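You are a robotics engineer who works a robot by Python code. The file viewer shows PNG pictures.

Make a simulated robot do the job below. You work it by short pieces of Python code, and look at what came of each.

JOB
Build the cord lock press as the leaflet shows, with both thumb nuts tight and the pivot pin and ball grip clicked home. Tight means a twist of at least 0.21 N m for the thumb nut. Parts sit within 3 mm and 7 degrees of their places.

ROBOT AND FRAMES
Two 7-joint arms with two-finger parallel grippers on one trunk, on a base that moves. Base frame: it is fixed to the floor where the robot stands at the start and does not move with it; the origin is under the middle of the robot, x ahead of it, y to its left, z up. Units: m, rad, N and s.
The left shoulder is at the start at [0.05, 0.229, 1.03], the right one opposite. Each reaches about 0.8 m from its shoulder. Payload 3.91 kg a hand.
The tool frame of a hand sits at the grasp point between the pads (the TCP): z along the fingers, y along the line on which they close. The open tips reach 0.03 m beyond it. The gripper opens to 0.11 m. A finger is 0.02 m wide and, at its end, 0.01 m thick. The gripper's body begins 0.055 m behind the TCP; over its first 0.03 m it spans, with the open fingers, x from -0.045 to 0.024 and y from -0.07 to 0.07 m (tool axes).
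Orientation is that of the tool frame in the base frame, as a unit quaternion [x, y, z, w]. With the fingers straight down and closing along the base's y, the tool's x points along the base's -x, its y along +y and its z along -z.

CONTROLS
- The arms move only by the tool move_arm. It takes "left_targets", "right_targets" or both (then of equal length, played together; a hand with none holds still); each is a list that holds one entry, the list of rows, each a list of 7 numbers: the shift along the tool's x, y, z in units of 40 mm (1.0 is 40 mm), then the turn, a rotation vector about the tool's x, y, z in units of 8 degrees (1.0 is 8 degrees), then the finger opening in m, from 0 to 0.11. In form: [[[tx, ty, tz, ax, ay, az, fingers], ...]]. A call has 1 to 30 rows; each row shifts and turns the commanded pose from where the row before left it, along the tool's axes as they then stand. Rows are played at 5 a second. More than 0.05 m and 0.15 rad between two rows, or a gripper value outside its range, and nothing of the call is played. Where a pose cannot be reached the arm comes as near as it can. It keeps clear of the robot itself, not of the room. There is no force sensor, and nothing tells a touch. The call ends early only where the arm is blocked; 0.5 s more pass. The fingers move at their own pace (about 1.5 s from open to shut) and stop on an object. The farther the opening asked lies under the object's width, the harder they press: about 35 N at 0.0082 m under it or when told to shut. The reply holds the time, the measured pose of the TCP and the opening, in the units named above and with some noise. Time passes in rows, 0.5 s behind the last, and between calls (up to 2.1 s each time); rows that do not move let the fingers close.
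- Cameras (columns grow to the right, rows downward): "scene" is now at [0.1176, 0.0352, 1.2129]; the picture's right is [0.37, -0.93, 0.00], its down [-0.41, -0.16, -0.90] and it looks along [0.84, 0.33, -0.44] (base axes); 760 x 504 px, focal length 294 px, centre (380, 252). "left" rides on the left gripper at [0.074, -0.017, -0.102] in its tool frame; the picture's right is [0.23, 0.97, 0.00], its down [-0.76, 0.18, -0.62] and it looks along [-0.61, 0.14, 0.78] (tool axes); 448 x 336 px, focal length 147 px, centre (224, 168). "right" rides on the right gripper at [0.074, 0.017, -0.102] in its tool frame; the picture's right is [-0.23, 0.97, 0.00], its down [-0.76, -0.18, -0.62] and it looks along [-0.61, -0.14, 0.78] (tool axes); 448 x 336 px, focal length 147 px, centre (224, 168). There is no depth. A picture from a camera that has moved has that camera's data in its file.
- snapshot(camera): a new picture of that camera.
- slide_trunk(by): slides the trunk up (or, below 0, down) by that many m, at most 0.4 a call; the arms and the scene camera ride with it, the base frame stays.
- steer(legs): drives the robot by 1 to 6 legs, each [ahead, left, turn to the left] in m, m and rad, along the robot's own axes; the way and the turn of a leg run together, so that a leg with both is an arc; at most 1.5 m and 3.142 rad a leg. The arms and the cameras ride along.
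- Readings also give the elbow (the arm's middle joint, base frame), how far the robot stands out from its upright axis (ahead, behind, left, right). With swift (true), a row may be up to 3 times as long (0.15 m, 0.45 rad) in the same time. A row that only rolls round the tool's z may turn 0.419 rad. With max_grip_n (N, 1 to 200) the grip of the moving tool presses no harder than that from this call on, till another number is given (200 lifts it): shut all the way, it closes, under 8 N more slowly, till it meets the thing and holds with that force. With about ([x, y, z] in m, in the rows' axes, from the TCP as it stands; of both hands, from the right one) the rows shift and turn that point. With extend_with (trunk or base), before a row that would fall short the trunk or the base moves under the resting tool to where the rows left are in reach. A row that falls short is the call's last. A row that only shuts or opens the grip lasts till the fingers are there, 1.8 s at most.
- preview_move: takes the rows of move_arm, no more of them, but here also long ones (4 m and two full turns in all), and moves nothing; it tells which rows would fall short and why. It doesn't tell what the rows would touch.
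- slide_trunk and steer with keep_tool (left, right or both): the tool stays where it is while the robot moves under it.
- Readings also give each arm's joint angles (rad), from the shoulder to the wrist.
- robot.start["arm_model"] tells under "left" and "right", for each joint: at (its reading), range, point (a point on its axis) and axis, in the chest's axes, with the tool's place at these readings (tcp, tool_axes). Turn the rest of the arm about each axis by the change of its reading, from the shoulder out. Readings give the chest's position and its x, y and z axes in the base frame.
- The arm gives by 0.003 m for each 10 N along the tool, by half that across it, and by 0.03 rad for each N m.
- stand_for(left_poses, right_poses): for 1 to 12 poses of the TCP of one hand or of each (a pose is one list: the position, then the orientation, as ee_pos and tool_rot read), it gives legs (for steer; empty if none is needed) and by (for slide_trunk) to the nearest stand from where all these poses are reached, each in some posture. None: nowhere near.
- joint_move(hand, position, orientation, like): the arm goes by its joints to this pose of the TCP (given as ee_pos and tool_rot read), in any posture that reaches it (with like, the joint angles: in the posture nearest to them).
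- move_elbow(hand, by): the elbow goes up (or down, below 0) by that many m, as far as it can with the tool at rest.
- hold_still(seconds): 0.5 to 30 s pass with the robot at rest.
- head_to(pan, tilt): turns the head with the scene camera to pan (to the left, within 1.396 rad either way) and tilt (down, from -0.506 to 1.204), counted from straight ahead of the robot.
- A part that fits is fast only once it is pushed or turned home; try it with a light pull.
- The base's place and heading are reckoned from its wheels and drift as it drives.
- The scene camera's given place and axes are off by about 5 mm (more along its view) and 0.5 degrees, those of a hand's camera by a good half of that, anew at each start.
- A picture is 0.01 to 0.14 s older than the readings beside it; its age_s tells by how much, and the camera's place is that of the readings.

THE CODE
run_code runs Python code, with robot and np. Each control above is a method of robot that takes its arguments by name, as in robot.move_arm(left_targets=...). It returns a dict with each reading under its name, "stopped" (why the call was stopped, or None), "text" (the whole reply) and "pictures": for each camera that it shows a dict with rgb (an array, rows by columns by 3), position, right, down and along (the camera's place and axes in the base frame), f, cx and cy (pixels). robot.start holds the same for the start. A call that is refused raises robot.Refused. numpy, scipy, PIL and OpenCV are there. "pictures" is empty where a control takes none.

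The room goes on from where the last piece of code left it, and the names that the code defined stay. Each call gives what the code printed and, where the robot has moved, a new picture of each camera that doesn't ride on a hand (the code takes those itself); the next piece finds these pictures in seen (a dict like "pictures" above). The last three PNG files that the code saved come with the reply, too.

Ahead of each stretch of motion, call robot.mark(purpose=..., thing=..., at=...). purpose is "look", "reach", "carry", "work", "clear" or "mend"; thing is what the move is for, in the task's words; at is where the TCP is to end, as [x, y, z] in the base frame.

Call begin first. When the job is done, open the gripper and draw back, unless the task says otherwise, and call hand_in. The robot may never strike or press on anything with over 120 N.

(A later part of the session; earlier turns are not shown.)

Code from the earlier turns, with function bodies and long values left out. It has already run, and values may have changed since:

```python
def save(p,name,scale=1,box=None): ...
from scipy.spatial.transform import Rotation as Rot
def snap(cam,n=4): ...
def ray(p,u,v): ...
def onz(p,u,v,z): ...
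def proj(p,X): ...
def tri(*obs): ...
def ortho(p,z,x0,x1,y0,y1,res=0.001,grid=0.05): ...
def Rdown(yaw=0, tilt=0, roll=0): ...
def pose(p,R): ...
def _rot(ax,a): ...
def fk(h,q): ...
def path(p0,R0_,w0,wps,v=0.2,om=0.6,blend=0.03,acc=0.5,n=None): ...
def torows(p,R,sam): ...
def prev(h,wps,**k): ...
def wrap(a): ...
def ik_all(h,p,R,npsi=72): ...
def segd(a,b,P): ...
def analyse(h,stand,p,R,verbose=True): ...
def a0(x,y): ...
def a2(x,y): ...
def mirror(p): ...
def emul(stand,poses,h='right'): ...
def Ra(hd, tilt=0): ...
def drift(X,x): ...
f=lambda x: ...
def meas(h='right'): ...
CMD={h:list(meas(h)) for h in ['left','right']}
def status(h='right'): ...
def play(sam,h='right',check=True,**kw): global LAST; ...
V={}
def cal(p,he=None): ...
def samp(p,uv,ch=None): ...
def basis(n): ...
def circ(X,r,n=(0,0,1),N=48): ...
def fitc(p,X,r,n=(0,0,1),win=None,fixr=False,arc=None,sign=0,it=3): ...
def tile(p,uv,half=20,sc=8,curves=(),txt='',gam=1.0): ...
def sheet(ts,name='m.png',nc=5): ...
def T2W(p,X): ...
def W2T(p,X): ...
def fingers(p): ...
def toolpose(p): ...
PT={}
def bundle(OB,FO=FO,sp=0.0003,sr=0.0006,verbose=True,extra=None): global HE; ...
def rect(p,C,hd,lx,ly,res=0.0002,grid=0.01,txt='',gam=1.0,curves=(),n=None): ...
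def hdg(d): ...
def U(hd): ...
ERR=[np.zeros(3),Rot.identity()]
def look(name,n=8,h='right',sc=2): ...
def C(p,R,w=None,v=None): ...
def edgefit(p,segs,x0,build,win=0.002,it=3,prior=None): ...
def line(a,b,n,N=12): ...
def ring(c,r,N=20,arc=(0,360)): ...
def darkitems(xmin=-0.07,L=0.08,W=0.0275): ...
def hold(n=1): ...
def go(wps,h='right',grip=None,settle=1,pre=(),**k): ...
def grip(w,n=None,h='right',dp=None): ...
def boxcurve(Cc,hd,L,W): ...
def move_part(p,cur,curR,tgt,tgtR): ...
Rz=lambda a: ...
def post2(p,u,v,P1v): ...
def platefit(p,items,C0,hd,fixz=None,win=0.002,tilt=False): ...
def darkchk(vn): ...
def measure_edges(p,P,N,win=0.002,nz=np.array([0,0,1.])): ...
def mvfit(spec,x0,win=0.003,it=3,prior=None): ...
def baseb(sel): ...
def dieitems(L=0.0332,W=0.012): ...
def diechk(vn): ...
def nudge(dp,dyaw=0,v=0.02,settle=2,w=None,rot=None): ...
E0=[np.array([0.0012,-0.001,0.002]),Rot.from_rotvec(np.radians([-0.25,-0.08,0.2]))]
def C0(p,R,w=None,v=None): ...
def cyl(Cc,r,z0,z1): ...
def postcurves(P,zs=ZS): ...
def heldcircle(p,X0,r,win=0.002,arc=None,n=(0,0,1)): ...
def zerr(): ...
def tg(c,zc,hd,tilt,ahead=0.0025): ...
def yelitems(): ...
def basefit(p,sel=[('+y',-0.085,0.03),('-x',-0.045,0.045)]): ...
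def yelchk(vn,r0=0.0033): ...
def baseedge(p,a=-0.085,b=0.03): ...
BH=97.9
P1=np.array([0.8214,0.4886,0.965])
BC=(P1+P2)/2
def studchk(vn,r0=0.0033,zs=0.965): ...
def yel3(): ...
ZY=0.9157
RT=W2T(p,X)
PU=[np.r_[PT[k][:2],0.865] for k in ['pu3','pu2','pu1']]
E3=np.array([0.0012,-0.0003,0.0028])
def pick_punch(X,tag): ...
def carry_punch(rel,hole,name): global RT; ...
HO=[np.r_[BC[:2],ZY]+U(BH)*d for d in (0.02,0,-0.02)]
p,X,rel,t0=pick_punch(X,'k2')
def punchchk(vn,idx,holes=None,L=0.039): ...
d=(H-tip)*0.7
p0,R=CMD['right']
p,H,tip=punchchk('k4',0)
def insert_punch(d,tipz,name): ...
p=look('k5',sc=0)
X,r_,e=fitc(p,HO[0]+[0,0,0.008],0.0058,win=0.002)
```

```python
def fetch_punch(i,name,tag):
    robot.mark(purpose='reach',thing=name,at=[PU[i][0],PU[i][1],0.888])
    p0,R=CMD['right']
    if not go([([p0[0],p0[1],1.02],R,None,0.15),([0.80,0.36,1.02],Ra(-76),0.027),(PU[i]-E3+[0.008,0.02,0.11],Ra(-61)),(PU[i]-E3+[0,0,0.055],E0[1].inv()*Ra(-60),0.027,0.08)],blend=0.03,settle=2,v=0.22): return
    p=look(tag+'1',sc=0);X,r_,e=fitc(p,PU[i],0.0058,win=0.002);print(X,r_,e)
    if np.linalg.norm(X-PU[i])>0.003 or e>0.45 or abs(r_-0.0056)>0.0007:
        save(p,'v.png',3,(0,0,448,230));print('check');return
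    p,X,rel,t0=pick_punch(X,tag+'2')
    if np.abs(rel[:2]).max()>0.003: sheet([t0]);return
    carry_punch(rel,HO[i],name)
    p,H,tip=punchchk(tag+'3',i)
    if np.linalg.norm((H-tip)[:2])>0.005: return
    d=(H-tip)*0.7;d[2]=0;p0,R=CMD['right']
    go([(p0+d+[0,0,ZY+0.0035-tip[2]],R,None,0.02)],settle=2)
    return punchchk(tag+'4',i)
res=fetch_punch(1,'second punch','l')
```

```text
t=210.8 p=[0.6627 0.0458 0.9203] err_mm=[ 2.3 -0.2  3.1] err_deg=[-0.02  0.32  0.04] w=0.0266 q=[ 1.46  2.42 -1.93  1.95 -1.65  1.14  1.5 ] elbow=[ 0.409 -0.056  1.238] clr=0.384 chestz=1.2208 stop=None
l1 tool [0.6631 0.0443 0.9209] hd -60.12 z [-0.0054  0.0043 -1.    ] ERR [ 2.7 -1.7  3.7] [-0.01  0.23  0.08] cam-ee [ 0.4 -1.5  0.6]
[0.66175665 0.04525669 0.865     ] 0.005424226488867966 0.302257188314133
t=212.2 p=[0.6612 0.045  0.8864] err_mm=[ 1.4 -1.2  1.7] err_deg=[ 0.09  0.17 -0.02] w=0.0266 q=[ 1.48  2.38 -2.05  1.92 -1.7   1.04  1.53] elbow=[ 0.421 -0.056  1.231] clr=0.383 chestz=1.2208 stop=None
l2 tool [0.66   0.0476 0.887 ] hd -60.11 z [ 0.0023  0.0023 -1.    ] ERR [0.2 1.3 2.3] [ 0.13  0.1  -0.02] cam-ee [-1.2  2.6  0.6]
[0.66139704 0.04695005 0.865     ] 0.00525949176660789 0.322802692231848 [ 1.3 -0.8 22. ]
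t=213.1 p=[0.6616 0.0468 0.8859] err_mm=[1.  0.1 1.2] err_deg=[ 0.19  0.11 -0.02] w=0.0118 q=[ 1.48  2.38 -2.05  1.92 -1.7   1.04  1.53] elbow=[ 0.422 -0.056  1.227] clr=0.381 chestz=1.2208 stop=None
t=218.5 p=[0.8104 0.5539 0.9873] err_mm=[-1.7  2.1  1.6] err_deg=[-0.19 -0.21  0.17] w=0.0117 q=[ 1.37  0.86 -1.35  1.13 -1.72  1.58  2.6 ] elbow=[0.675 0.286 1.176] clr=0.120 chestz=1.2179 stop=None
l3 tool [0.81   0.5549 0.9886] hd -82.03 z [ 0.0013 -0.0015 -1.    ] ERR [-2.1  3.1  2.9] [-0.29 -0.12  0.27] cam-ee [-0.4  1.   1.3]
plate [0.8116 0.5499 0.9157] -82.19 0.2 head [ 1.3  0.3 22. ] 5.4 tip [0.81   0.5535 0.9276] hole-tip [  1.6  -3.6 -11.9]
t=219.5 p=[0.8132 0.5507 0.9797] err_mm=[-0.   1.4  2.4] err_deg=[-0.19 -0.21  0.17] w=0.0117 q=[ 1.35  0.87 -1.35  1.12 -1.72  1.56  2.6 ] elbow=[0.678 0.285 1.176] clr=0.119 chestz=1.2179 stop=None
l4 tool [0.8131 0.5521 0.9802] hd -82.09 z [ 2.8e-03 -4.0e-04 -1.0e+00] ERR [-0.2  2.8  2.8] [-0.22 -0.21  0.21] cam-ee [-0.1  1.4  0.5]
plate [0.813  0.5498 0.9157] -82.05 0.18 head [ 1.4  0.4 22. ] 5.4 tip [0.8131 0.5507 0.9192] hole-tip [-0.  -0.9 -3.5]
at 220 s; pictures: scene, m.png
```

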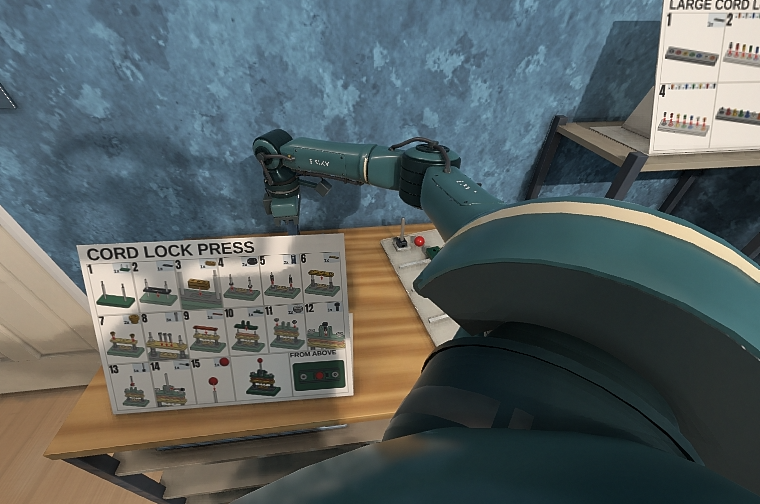

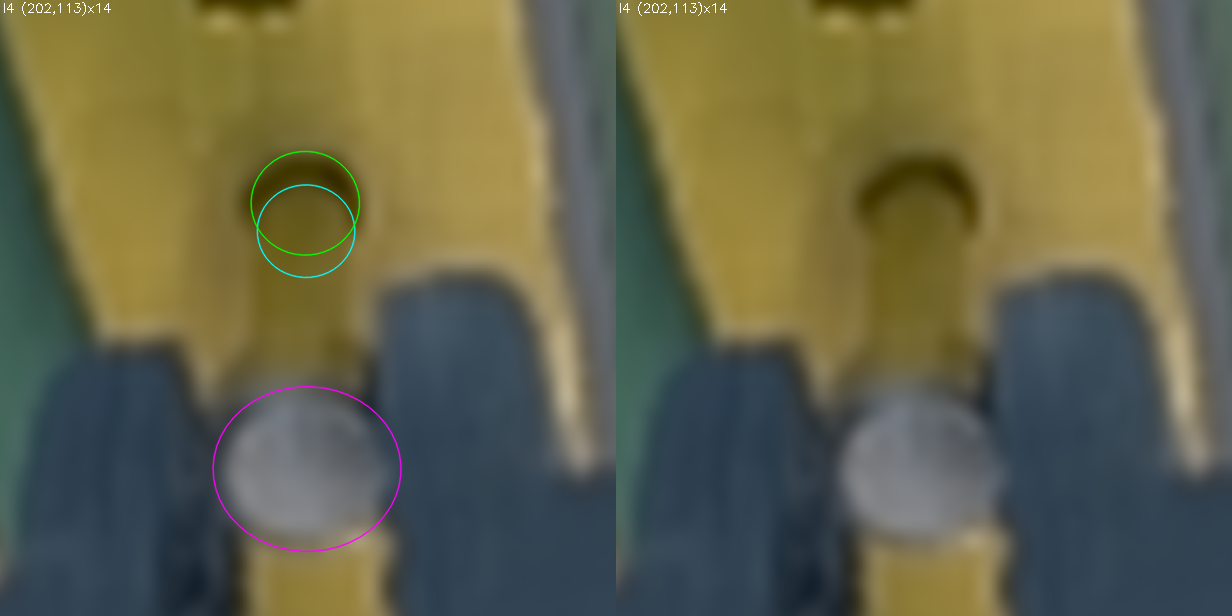

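```python
p,H,tip=res
ok=insert_punch([0.0,-0.0003],tip[2],'second punch')
p=look('l5',sc=0);X,r_,e=fitc(p,HO[1]+[0,0,0.008],0.0058,win=0.002);print(X,r_,HO[1])
sheet([tile(p,(224,140),34,10,cyl(HO[1],0.0063,ZY,ZY+0.008),'',0.8)],'m2.png')
if ok and np.linalg.norm((X-HO[1])[:2])<0.0025:
    res=fetch_punch(2,'third punch','n')
```

```text
t=220.6 p=[0.8134 0.5515 0.9699] err_mm=[0.2 2.5 2. ] err_deg=[-0.28 -0.14  0.17] w=0.0117 q=[ 1.34  0.86 -1.35  1.12 -1.72  1.54  2.59] elbow=[0.677 0.284 1.17 ] clr=0.114 chestz=1.2179 stop=None
t=221.9 p=[0.8131 0.55   0.9459] err_mm=[-0.1  1.   2.2] err_deg=[-0.03 -0.2   0.16] w=0.0117 q=[ 1.3   0.86 -1.36  1.1  -1.73  1.49  2.59] elbow=[0.673 0.284 1.162] clr=0.102 chestz=1.2179 stop=None
t=222.7 p=[0.8124 0.5494 0.9445] err_mm=[-0.8  0.4  0.8] err_deg=[-0.11 -0.13  0.17] w=0.0267 q=[ 1.29  0.86 -1.36  1.1  -1.73  1.49  2.59] elbow=[0.677 0.284 1.162] clr=0.103 chestz=1.2179 stop=None
l5 tool [0.8137 0.5503 0.9458] hd -82.02 z [ 2.5e-03  4.0e-04 -1.0e+00] ERR [0.5 1.3 2.2] [-0.18 -0.19  0.28] cam-ee [1.3 0.9 1.3]
[0.81318424 0.55010978 0.9237    ] 0.005727963649686656 [0.81287844 0.55001159 0.9157    ]
t=227.2 p=[0.6194 0.0336 0.9205] err_mm=[-0.3 -0.5  3.3] err_deg=[-0.18  0.27  0.3 ] w=0.0267 q=[ 1.15  2.47 -1.94  2.06 -1.55  0.87  1.49] elbow=[ 0.407 -0.044  1.306] clr=0.398 chestz=1.2168 stop=None
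n1 tool [0.62   0.0358 0.9205] hd -59.95 z [-0.0066  0.0013 -1.    ] ERR [0.3 1.7 3.3] [-0.18  0.3   0.25] cam-ee [0.6 2.2 0. ]
[0.62109586 0.03465903 0.865     ] 0.005522431164863644 0.2953854239930315
t=228.9 p=[0.62   0.0341 0.8878] err_mm=[-0.4  0.1  2.9] err_deg=[-0.23  0.2   0.41] w=0.0267 q=[ 1.06  2.35 -2.03  2.02 -1.56  0.68  1.54] elbow=[ 0.447 -0.037  1.31 ] clr=0.394 chestz=1.2165 stop=None
n2 tool [0.6201 0.0336 0.8881] hd -59.89 z [ 2.2e-03 -6.0e-04 -1.0e+00] ERR [-0.2 -0.4  3.2] [-0.21  0.17  0.37] cam-ee [ 0.1 -0.5  0.3]
[0.62114311 0.03281806 0.865     ] 0.005122682210743978 0.20011994468985753 [ 1.2 -0.5 23.1]
t=229.9 p=[0.62   0.0342 0.8878] err_mm=[-0.4  0.2  2.9] err_deg=[-0.23  0.2   0.41] w=0.0119 q=[ 1.06  2.35 -2.03  2.02 -1.56  0.68  1.54] elbow=[ 0.447 -0.037  1.31 ] clr=0.394 chestz=1.2165 stop=None
t=235.2 p=[0.814  0.5324 0.989 ] err_mm=[-0.9  0.5  2.2] err_deg=[-0.22  0.27  0.  ] w=0.0119 q=[ 1.08  0.83 -0.81  1.18 -2.02  1.78  2.54] elbow=[0.662 0.276 1.128] clr=0.102 chestz=1.2194 stop=None
n3 tool [0.8144 0.5326 0.9904] hd -82.34 z [-3.9e-03  1.0e-04 -1.0e+00] ERR [-0.5  0.7  3.6] [-0.2   0.17 -0.04] cam-ee [0.4 0.2 1.4]
plate [0.8127 0.5493 0.9157] -82.08 0.16 head [ 1.8  0.3 23.1] 5.3 tip [0.8141 0.5308 0.9283] hole-tip [  1.4  -1.2 -12.6]
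t=236.3 p=[0.8154 0.5323 0.9795] err_mm=[-0.4  1.3  1.8] err_deg=[-0.22  0.27 -0.16] w=0.0119 q=[ 1.06  0.83 -0.82  1.17 -2.02  1.76  2.53] elbow=[0.664 0.277 1.124] clr=0.098 chestz=1.2193 stop=None
n4 tool [0.8166 0.5321 0.9818] hd -82.41 z [-5.1e-03 -7.0e-04 -1.0e+00] ERR [0.8 1.1 4.1] [-0.24  0.24 -0.11] cam-ee [ 1.2 -0.2  2.3]
plate [0.8129 0.5493 0.9157] -82.59 0.17 head [ 1.8  0.4 23.1] 5.3 tip [0.8161 0.5303 0.9197] hole-tip [-0.6 -0.8 -4. ]
at 236 s; pictures: scene, m2.png, m.png
```

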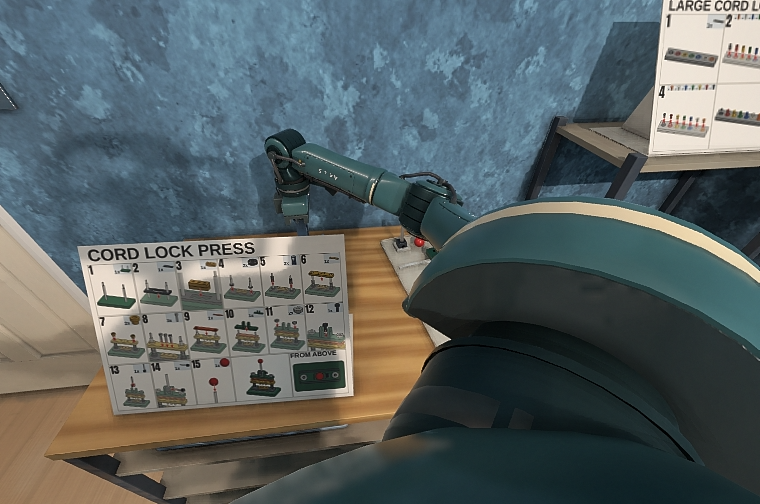

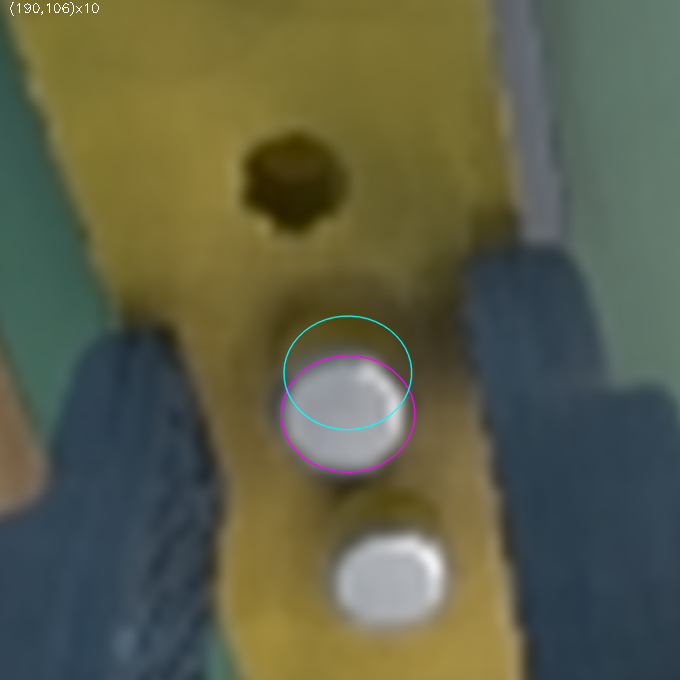

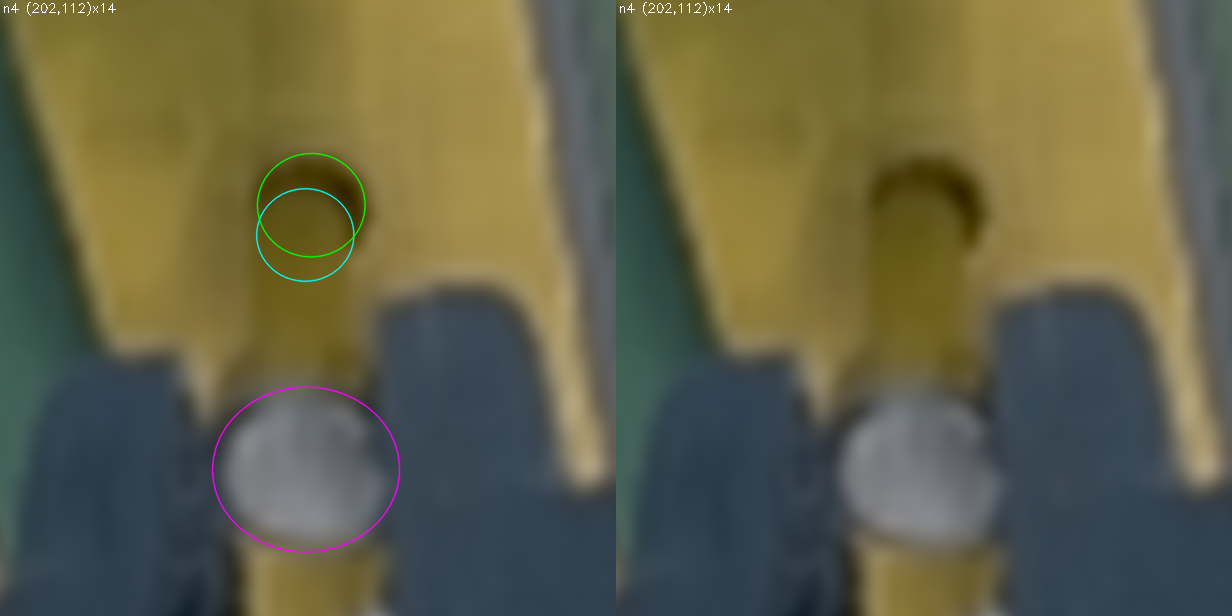

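```python
p,H,tip=res
ok=insert_punch([-0.0005,-0.0004],tip[2],'third punch')
p=look('n5',sc=0);X,r_,e=fitc(p,HO[2]+[0,0,0.008],0.0058,win=0.002);print(X,r_,HO[2])
sheet([tile(p,(224,150),40,8,cyl(HO[2],0.0063,ZY,ZY+0.008),'',0.8)],'m2.png')
if ok and np.linalg.norm((X-HO[2])[:2])<0.0025:
    OC=PT['orF']-0.062*U(16.65);OC[2]=0.8405
    robot.mark(purpose='reach',thing='orange plate',at=[OC[0],OC[1],0.864])
    p0,R=CMD['right']
    go([([p0[0],p0[1],1.02],R,None,0.15),([0.79,0.36,1.02],Ra(-60),0.035),(OC-E3+[0.01,0.02,0.125],Ra(10),0.042),(OC-E3+[0,0,0.065],E0[1].inv()*Ra(16.65),0.042,0.08)],blend=0.03,settle=2,v=0.22,om=0.75)
    p=look('o1',sc=3)
    sheet([rect(p,OC,16.65,0.1,0.04,0.00015,txt='o1',gam=0.8)],nc=1)
```

```text
t=237.6 p=[0.8169 0.532  0.9679] err_mm=[1.6 1.4 0.2] err_deg=[-0.22  0.27 -0.16] w=0.0118 q=[ 1.04  0.83 -0.82  1.16 -2.03  1.73  2.53] elbow=[0.66  0.277 1.119] clr=0.093 chestz=1.2193 stop=None
t=239.0 p=[0.8151 0.5324 0.9466] err_mm=[-0.2  1.8  3.1] err_deg=[-0.22  0.27 -0.16] w=0.0118 q=[ 1.01  0.82 -0.83  1.14 -2.04  1.68  2.52] elbow=[0.663 0.277 1.114] clr=0.088 chestz=1.2194 stop=None
t=239.8 p=[0.8155 0.5322 0.9454] err_mm=[0.2 1.6 1.9] err_deg=[-0.3   0.19 -0.16] w=0.0256 q=[ 1.01  0.82 -0.83  1.14 -2.04  1.68  2.52] elbow=[0.659 0.276 1.112] clr=0.085 chestz=1.2193 stop=None
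n5 tool [0.8154 0.5328 0.9458] hd -82.38 z [-4.7e-03 -8.0e-04 -1.0e+00] ERR [0.1 2.2 2.3] [-0.24  0.22 -0.08] cam-ee [-0.1  0.6  0.4]
[0.81511245 0.53149716 0.9237    ] 0.005760631302796117 [0.81562733 0.5302014  0.9157    ]
t=244.3 p=[0.6581 0.1222 0.9061] err_mm=[1.6 0.6 3.4] err_deg=[-0.04  0.07  0.23] w=0.0419 q=[ 0.74  2.17 -1.68  2.1  -1.54  0.65  0.52] elbow=[0.516 0.003 1.333] clr=0.307 chestz=1.2186 stop=None
o1 tool [0.6568 0.1227 0.9065] hd 16.62 z [-0.0016  0.0035 -1.    ] ERR [0.2 1.2 3.8] [-0.05  0.01  0.17] cam-ee [-1.3  0.5  0.4]
at 244 s; pictures: scene, m2.png, v.png, m.png
```

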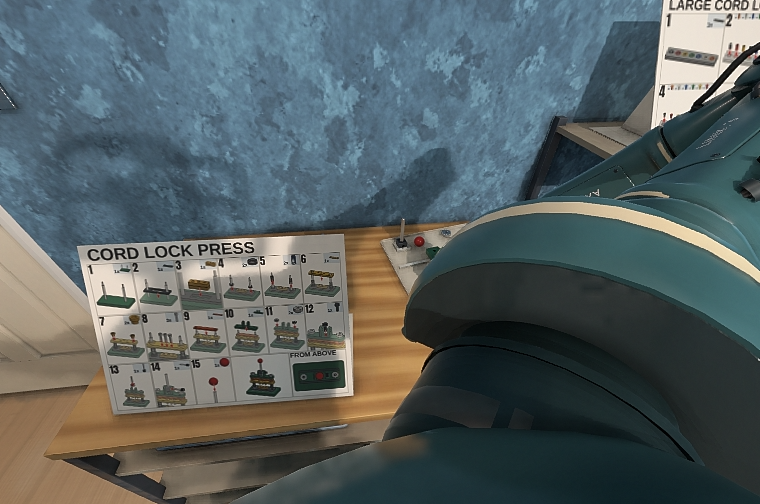

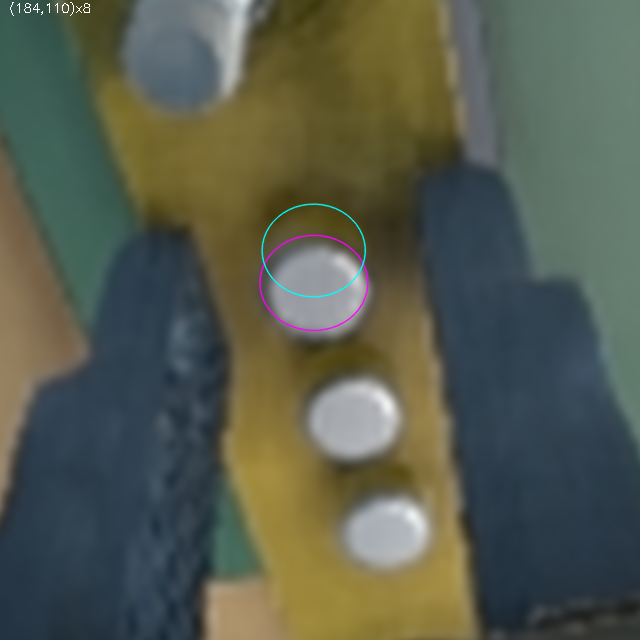

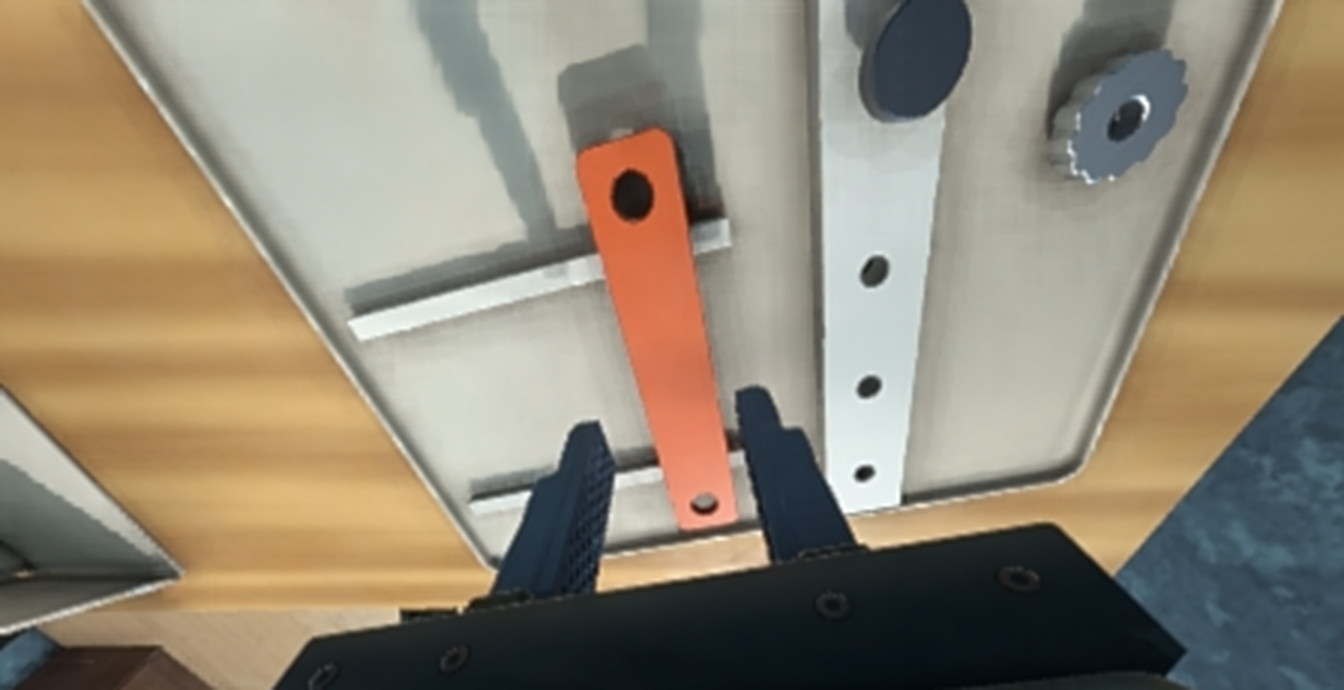

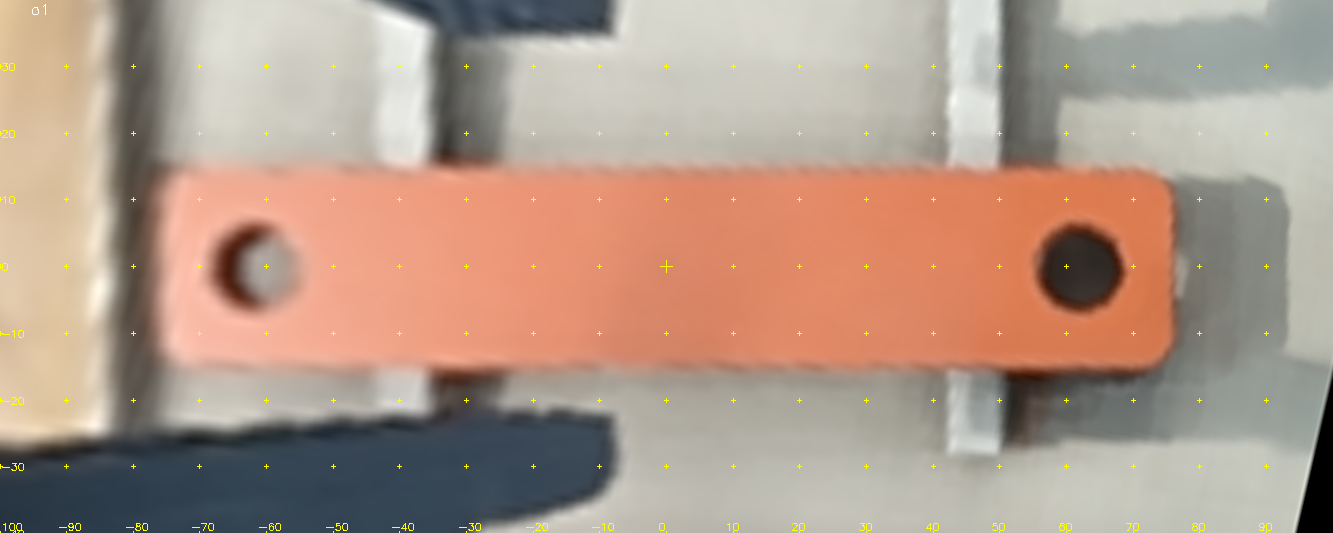

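```python
def oritems(far=False):
    it=[ring([0.062,0,0],0.0065,24),line([-0.05,0.015,0],[0.068,0.015,0],[0,1,0],20),line([0.02,-0.015,0],[0.068,-0.015,0],[0,-1,0],10),line([0.076,-0.009,0],[0.076,0.009,0],[1,0,0],8)]
    return it+([ring([-0.062,0,0],0.0065,24)] if far else [])
c,h,t,e,_=platefit(p,oritems(True),OC,16.65);print(c,h,e)
LAST=robot.move_elbow(hand='right',by=-0.14);status()
ERR[0]=np.array([0.001,0.0003,0.003]);ERR[1]=E0[1]
go([C([c[0],c[1],0.862],Ra(h),0.040,0.05)],settle=1)
p=look('o2',sc=0);c,h,t,e,_=platefit(p,oritems(),c,h,fixz=0.8405);rel=(W2T(p,c)*1000).round(1);print(c,h,e,rel)
if np.abs(rel[:2]).max()<3.5:
    grip(0.018)
    OT=W2T(p,c);OT[1]=0.0004
    robot.mark(purpose='carry',thing='orange plate onto the posts',at=[BC[0],BC[1],0.951])
    p0=CMD['right'][0];E2=np.array([0.0004,0.0005,0.002]);Rh=Rot.from_rotvec(np.radians([0.2,-0.05,-0.3]))*Ra(BH-180);g=np.r_[BC[:2],0.965+0.006+0.008]-Ra(BH-180).apply(OT)-E2
    go([(p0+[0,0,0.09],None,None,0.15),([0.77,0.28,1.02],Ra(-32)),([0.812,0.45,1.03],Ra(-74)),(g+[0,0,0.025],Rh),(g,Rh,None,0.04)],blend=0.04,om=0.7,settle=2)
    p=look('o3',sc=3)
```

```text
[0.65762977 0.12113121 0.8399064 ] 16.537307418461264 0.19822320631215856
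t=246.3 p=[0.658  0.1221 0.9061] err_mm=[1.5 0.5 3.4] err_deg=[-0.04  0.07  0.1 ] w=0.0419 q=[ 1.64  2.34 -2.04  2.1  -1.83  1.24  0.44] elbow=[ 0.434 -0.053  1.197] clr=0.307 chestz=1.2217 stop=None
t=247.6 p=[0.6569 0.1223 0.8623] err_mm=[0.3 1.5 3.3] err_deg=[-0.06  0.18  0.21] w=0.0401 q=[ 1.68  2.29 -2.19  2.02 -1.89  1.13  0.46] elbow=[ 0.451 -0.048  1.184] clr=0.305 chestz=1.2198 stop=None
o2 tool [0.6579 0.122  0.8641] hd 16.60 z [-0.0039  0.004  -1.    ] ERR [1.3 1.2 5.1] [-0.02  0.14  0.26] cam-ee [ 1.  -0.3  1.8]
[0.65826034 0.12163228 0.84050005] 16.43666696447078 0.5309837045407448 [ 0.3  0.6 23.6]
t=248.4 p=[0.6573 0.1221 0.8626] err_mm=[0.7 1.3 3.6] err_deg=[0.06 0.2  0.21] w=0.0295 q=[ 1.68  2.29 -2.19  2.02 -1.89  1.12  0.46] elbow=[ 0.451 -0.048  1.184] clr=0.306 chestz=1.2198 stop=None
t=253.9 p=[0.8143 0.5504 1.0035] err_mm=[1.5 0.6 2.9] err_deg=[0.2  0.16 0.1 ] w=0.0295 q=[ 1.59  0.89 -1.7   1.13 -1.51  1.47  2.6 ] elbow=[0.68  0.282 1.223] clr=0.151 chestz=1.2207 stop=None
o3 tool [0.8137 0.5503 1.0037] hd -82.31 z [-0.0022  0.0074 -1.    ] ERR [0.9 0.4 3.2] [0.22 0.18 0.09] cam-ee [-0.6 -0.1  0.2]
at 254 s; pictures: scene, v.png
```

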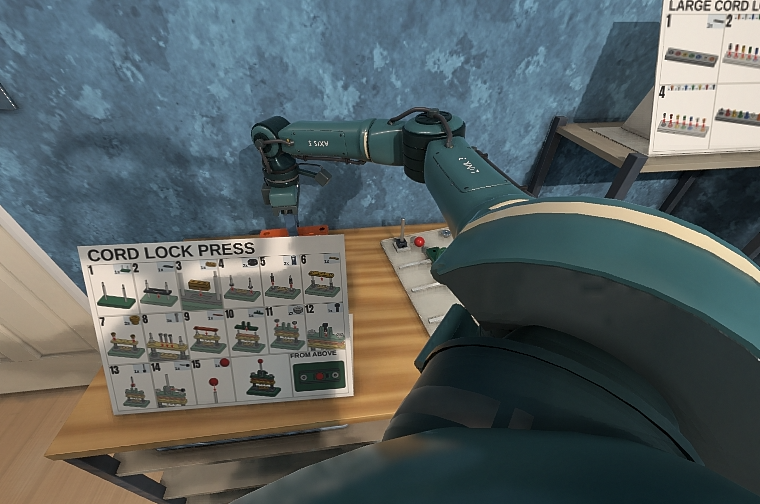

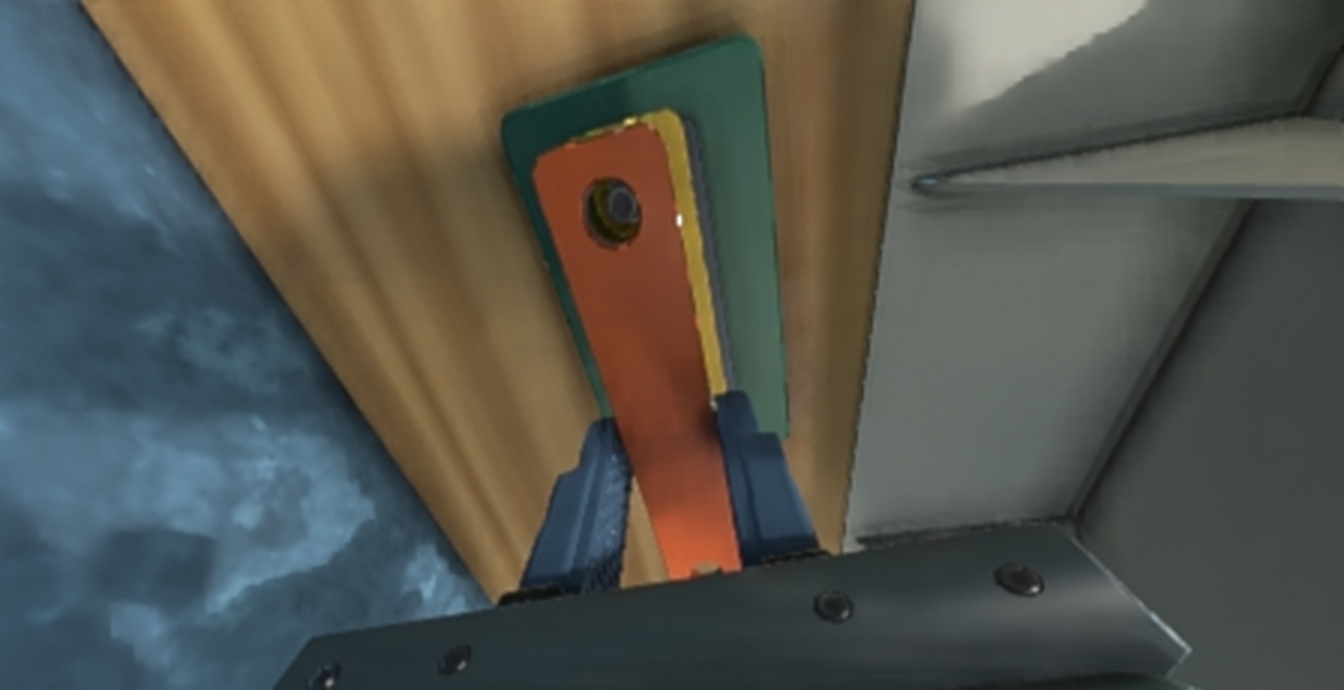

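```python
def platechk(vn,items,CT,r0=0.0033,rh=0.0065,new=True):
    p=look(vn,sc=0) if new else cal(V[vn])
    c,h,t,e,_=platefit(p,items,T2W(p,CT),hdg(p['tR'].apply([1,0,0])),fixz=T2W(p,CT)[2],tilt=True,win=0.0015)
    H=c+U(h)*0.062;print('plate',c.round(4),round(h,2),'pitch',round(t,2),round(e,2),(W2T(p,c)*1000).round(1))
    Xs,r_,e=fitc(p,P1,r0,win=0.0014);Xs,r_,e=fitc(p,Xs,r0,win=0.001);b=baseedge(p);print('stud',Xs.round(4),round(r_*1000,1),round(e,2),'off',((Xs-H)*1000).round(1),'base',b,'dyaw',round(b[0]-180-h,2))
    sheet([tile(p,proj(p,H),18,16,[circ(Xs,0.003),circ(np.r_[H[:2],P1[2]],0.003),circ(H,rh)],vn,0.6),tile(p,proj(p,H),18,16,[],vn,0.6)])
    return p,c,h,H,Xs,b[0]-180-h
p,c,h,H,Xs,dy=platechk('o3',oritems(),OT,new=False)
d=(Xs-H)*0.7;d[2]=0
if np.linalg.norm(d)<0.002 and abs(dy)<0.8:
    p0,R=CMD['right']
    go([(p0+d+[0,0,-0.005],Rz(dy*0.7)*R,None,0.02),(p0+d+[0,0,0.9505-c[2]],None,None,0.025)],blend=0.002,settle=2)
    p,c,h,H,Xs,dy=platechk('o4',oritems(),OT,0.004)
```

```text
plate [0.8138 0.5497 0.9802] -82.58 pitch -0.71 0.46 [ 0.7  0.  23.6]
stud [0.8212 0.4886 0.965 ] 3.3 0.22 off [ -0.6   0.4 -15.2] base (np.float64(97.98), np.float64(2.04), np.float64(0.2)) dyaw 0.56
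t=255.8 p=[0.8135 0.5526 0.9728] err_mm=[1.1 2.5 1.9] err_deg=[-0.14  0.3   0.03] w=0.0295 q=[ 1.53  0.87 -1.7   1.11 -1.52  1.42  2.6 ] elbow=[0.678 0.286 1.211] clr=0.133 chestz=1.2207 stop=None
o4 tool [0.8138 0.5528 0.9739] hd -81.96 z [-0.0023  0.001  -1.    ] ERR [1.3 2.6 3. ] [-0.14  0.18  0.04] cam-ee [0.3 0.2 1.1]
plate [0.8137 0.5533 0.9503] -82.32 pitch -2.3 0.54 [-0.5 -0.1 23.6]
stud [0.8211 0.4894 0.965 ] 4.1 0.2 off [-1.  -2.5 14.7] base (np.float64(97.95), np.float64(1.14), np.float64(0.28)) dyaw 0.27
at 256 s; pictures: scene, m.png
```

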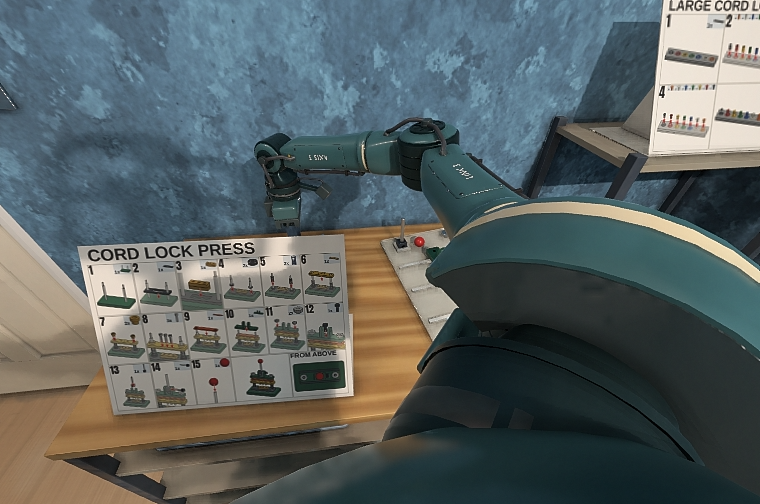

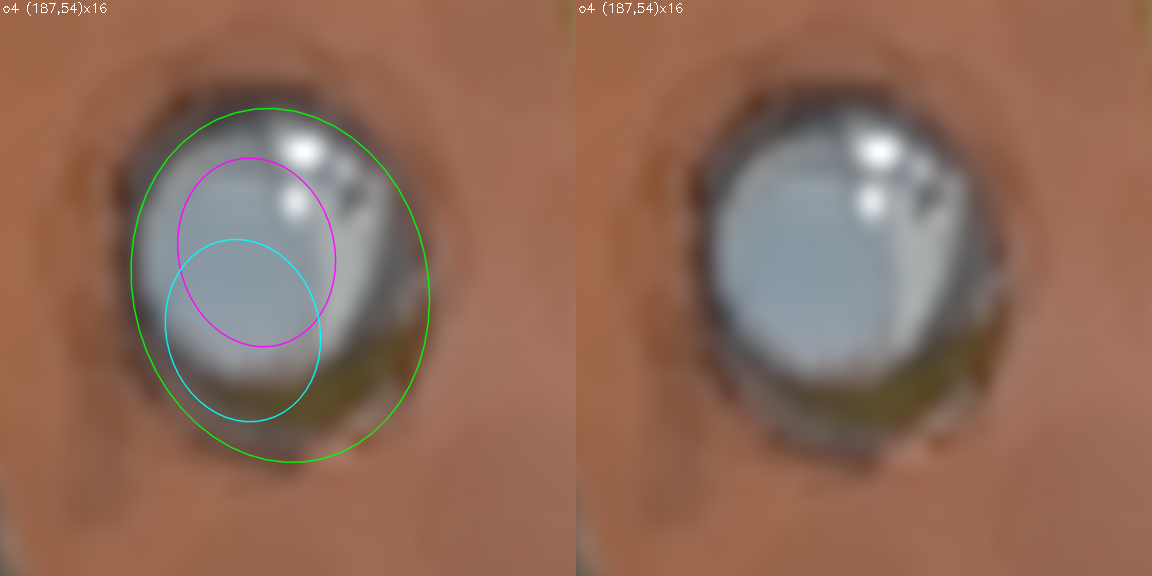

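```python
ims=[]
for vn in ['o3','o4']:
    q=cal(V[vn]);cc=T2W(q,[0.0005,0.0003,0.0236]);a=q['tR'].apply([1,0,0]);b=-q['tR'].apply([0,1,0])
    ims.append(rect(q,cc,0,0.085,0.025,0.00012,txt=vn,gam=0.7,n=(a,b)))
    s=np.linspace(-0.05,0.068,40);t=np.linspace(-0.003,0.003,61)
    for side in (1,-1):
        ss=s if side==1 else s[s>0.022]
        I=samp(q,proj(q,cc+ss[:,None,None]*a+side*(0.015+t)[None,:,None]*b));f=(I[...,0]-I[...,1])/(I.sum(2)+1)
        lo=f[:,:6].mean(1,keepdims=True);hi=f[:,-6:].mean(1,keepdims=True);e=side*(0.015+0.003-np.clip((f-lo)/(hi-lo),0,1).mean(1)*0.006);m=(ss<-0.035)|(ss>0.018)
        k=np.polyfit(ss[m],e[m],1);print(vn,side,np.degrees(k[0]).round(2),(k[1]*1000).round(2))
sheet(ims,nc=1)
```

```text
o3 1 0.3 15.42
o3 -1 -0.03 -14.66
o4 1 0.39 15.48
o4 -1 0.15 -14.85
at 256 s; pictures: m.png
```

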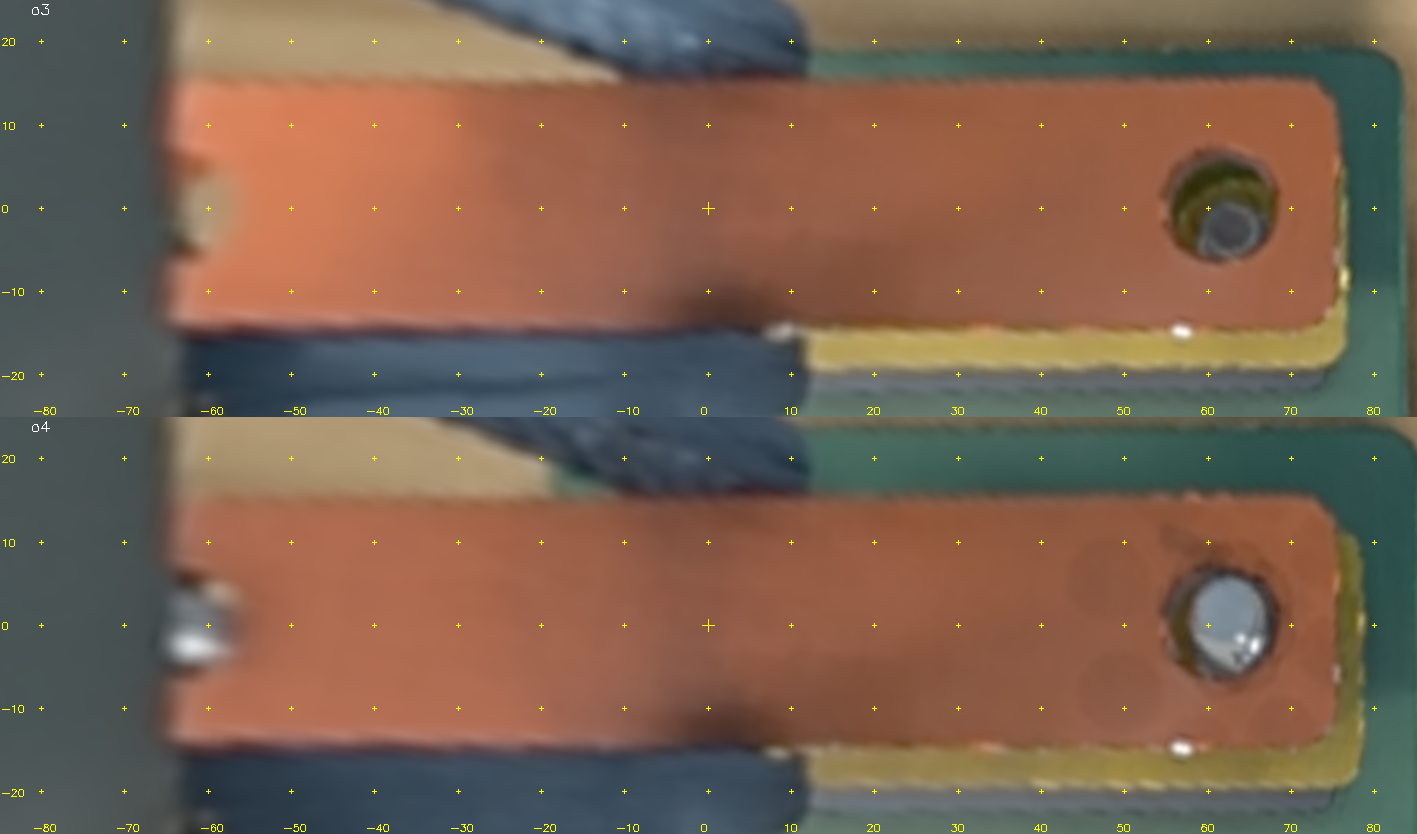

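```python
nudge([-0.0008,-0.0009,-0.002],-0.15,v=0.008,settle=2)
def toolrect(vn,z,ly=0.025):
    q=cal(V[vn]);cc=T2W(q,[0.0005,0.0003,z]);a=q['tR'].apply([1,0,0]);b=-q['tR'].apply([0,1,0])
    cv=[circ(cc+a*0.062+b*0.0004+[0,0,0.965-cc[2]],0.003),circ(cc-a*0.062,0.004)]
    return rect(q,cc,0,0.085,ly,0.00012,txt=vn,gam=0.7,n=(a,b),curves=cv)
p=look('o5',sc=0);sheet([toolrect('o4',0.0236),toolrect('o5',0.0236)],nc=1)
```

```text
t=256.7 p=[0.8118 0.5511 0.9697] err_mm=[0.2 1.9 0.8] err_deg=[-0.14  0.3   0.18] w=0.0295 q=[ 1.53  0.87 -1.7   1.12 -1.52  1.41  2.6 ] elbow=[0.68  0.284 1.208] clr=0.131 chestz=1.2207 stop=None
o5 tool [0.8129 0.5504 0.9716] hd -82.02 z [-0.0016  0.0021 -1.    ] ERR [1.3 1.1 2.7] [-0.08  0.14  0.14] cam-ee [ 1.1 -0.7  1.9]
at 257 s; pictures: scene, m.png
```

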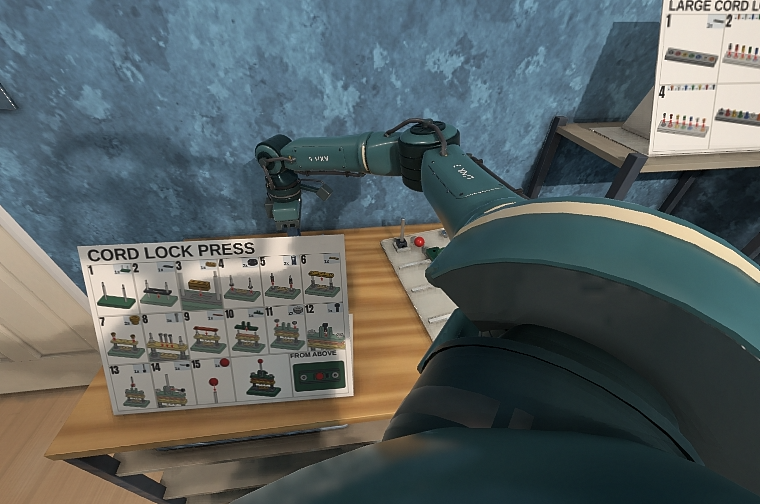

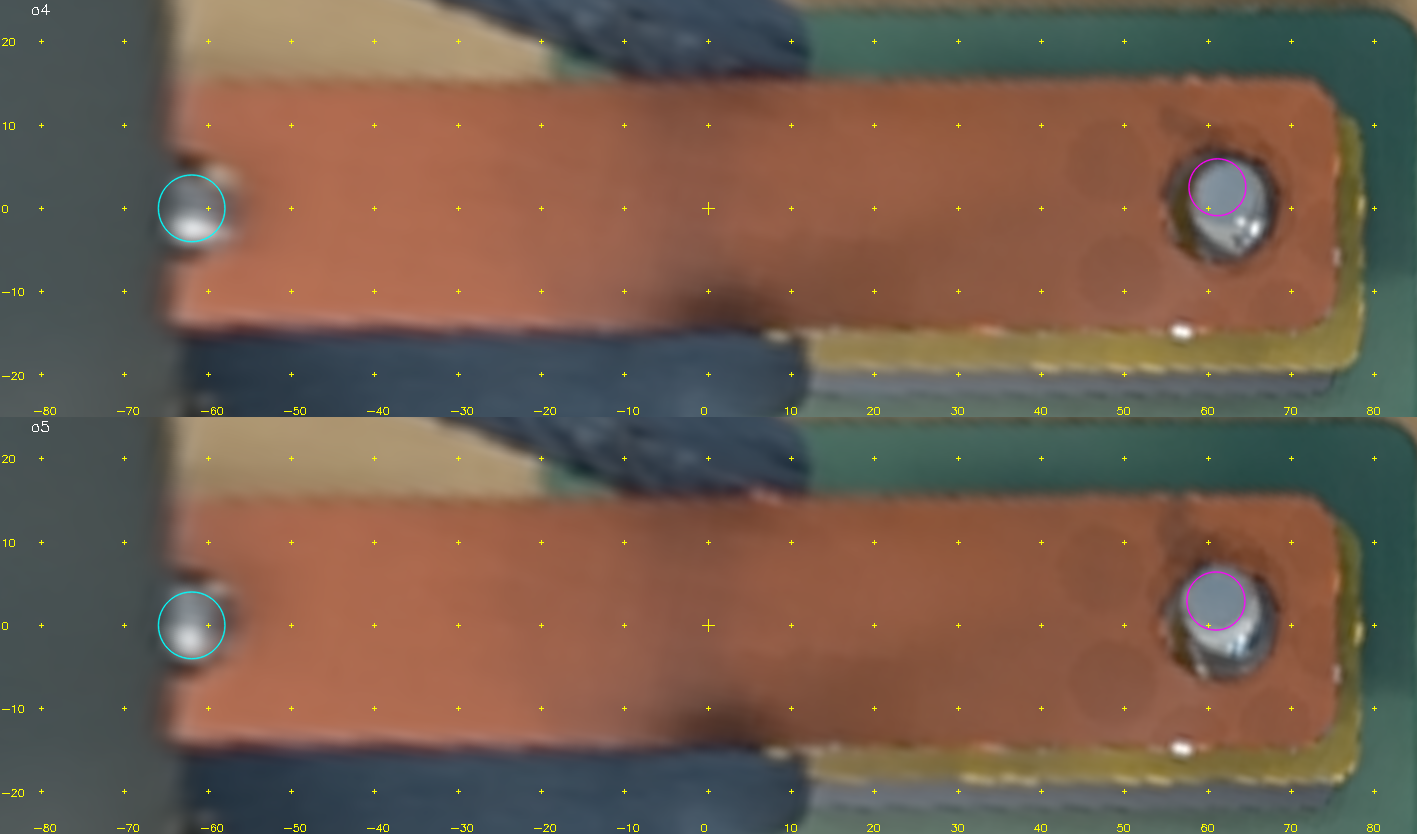

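```python
z0=zerr()
nudge([0,0,-0.008],v=0.012,settle=0)
p=look('o6',sc=0);ims=[toolrect('o5',0.0236),toolrect('o6',0.0236)]
dd=np.abs(ims[0][:,60:560].astype(float)-ims[1][:,60:560])[90:330].mean();print(dd,zerr()-z0)
if zerr()-z0<2.0:
    nudge([0,0,-0.0095],v=0.015,settle=0)
    p=look('o7',sc=0);ims.append(toolrect('o7',0.0236));print(T2W(p,OT))
sheet(ims,nc=1)
```

```text
t=257.8 p=[0.8141 0.549  0.9637] err_mm=[ 2.5 -0.2  2.8] err_deg=[-0.14  0.3   0.18] w=0.0295 q=[ 1.51  0.87 -1.7   1.12 -1.52  1.4   2.6 ] elbow=[0.681 0.286 1.205] clr=0.128 chestz=1.2207 stop=None
o6 tool [0.8127 0.5512 0.9637] hd -81.93 z [-2.8e-03  6.0e-04 -1.0e+00] ERR [1.1 2.  2.8] [-0.16  0.21  0.23] cam-ee [-1.4  2.2  0. ]
3.5265 2.0000000000000018
at 258 s; pictures: scene, m.png
```

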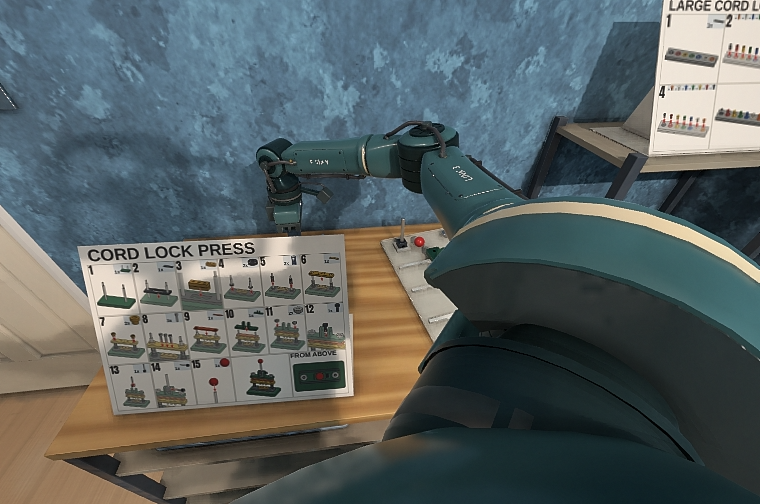

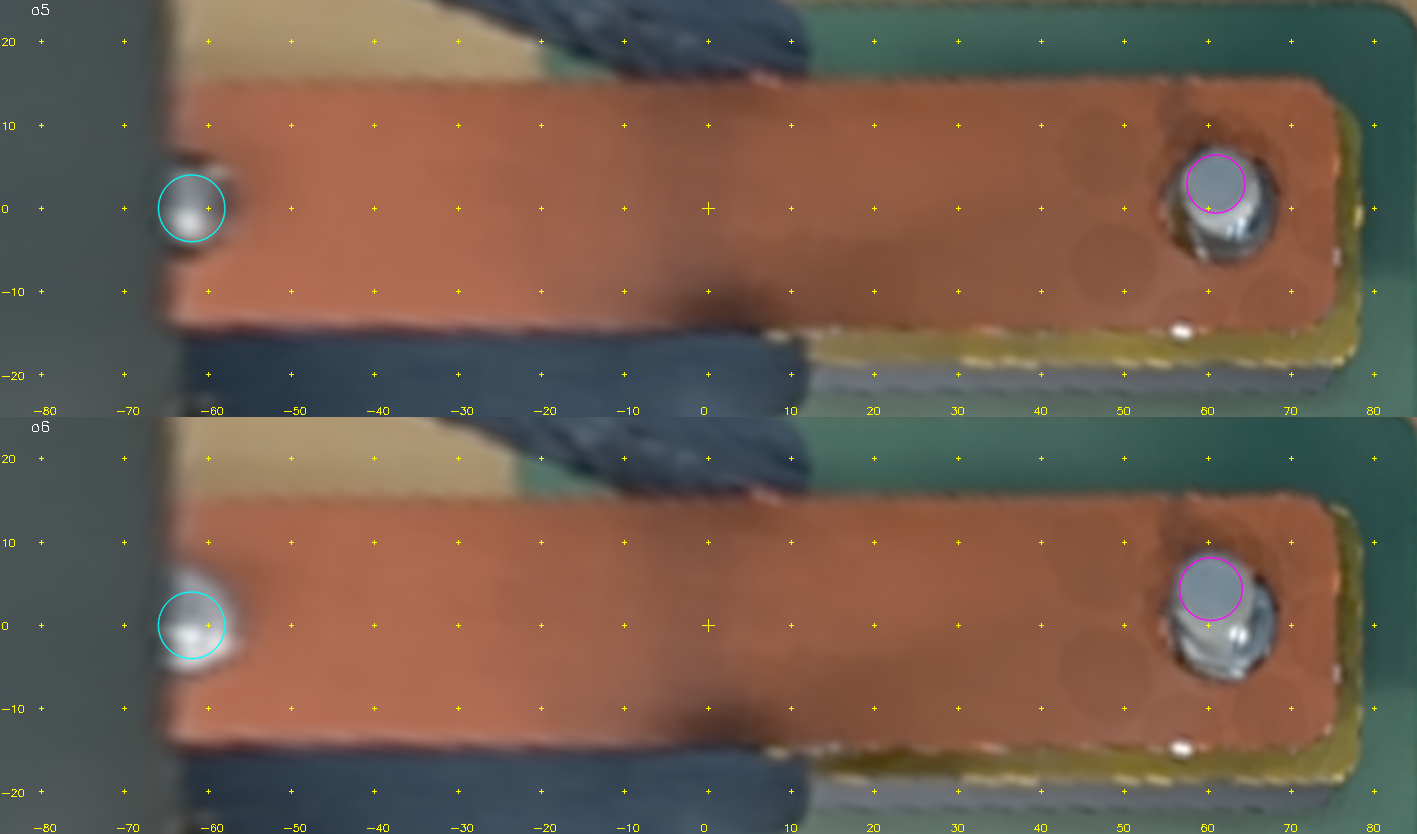

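```python
nudge([0,0,-0.0098],v=0.015,settle=0)
robot.mark(purpose='clear',thing='orange plate')
grip(0.046)
p=look('o7',sc=0);im0=toolrect('o7',0.0236,0.03)
c,h,t,e,_=platefit(p,oritems()[1:],np.r_[BC[:2],0.93],BH-180);print(c,h,e)
GC=PT['grF']-0.062*U(16.65);GC[2]=0.8465
robot.mark(purpose='reach',thing='green head',at=[GC[0],GC[1],0.865])
p0,R=CMD['right']
go([([p0[0],p0[1],1.02],R,None,0.15),([0.82,0.40,1.03],Ra(-55),0.05),([0.83,0.24,1.02],Ra(-5),0.055),(GC-E3+[0,0,0.135],Ra(15),0.056),(GC-E3+[0,0,0.085],E0[1].inv()*Ra(16.65),0.056,0.08)],blend=0.03,settle=2,v=0.2,om=0.75)
p=look('q1',sc=3)
sheet([im0,rect(p,GC,16.65,0.1,0.04,0.00015,txt='q1',gam=0.7)],nc=1)
```

```text
t=258.8 p=[0.813  0.5508 0.9537] err_mm=[1.4 1.6 2.6] err_deg=[-0.14  0.3   0.18] w=0.0295 q=[ 1.52  0.86 -1.75  1.1  -1.5   1.36  2.59] elbow=[0.678 0.291 1.208] clr=0.124 chestz=1.2195 stop=None
t=259.6 p=[0.813  0.551  0.9538] err_mm=[1.4 1.8 2.7] err_deg=[-0.14  0.3   0.27] w=0.0453 q=[ 1.52  0.86 -1.75  1.1  -1.5   1.36  2.59] elbow=[0.678 0.291 1.208] clr=0.124 chestz=1.2196 stop=None
o7 tool [0.8127 0.5508 0.9552] hd -82.02 z [-1.9e-03  6.0e-04 -1.0e+00] ERR [1.1 1.6 4.1] [-0.17  0.16  0.14] cam-ee [-0.3 -0.2  1.4]
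[0.81245883 0.55062357 0.93202445] -82.02442248105012 0.3218406289027331
t=264.0 p=[0.8392 0.1804 0.9317] err_mm=[0.9 1.  3. ] err_deg=[-0.17  0.16 -0.24] w=0.0557 q=[ 1.59  1.76 -1.89  1.44 -1.53  1.27  0.32] elbow=[0.593 0.032 1.21 ] clr=0.306 chestz=1.2164 stop=None
q1 tool [0.839  0.1819 0.9317] hd 16.20 z [-0.0033  0.0018 -1.    ] ERR [0.7 2.5 3. ] [-0.15  0.11 -0.25] cam-ee [-0.2  1.5  0. ]
at 264 s; pictures: scene, v.png, m.png
```

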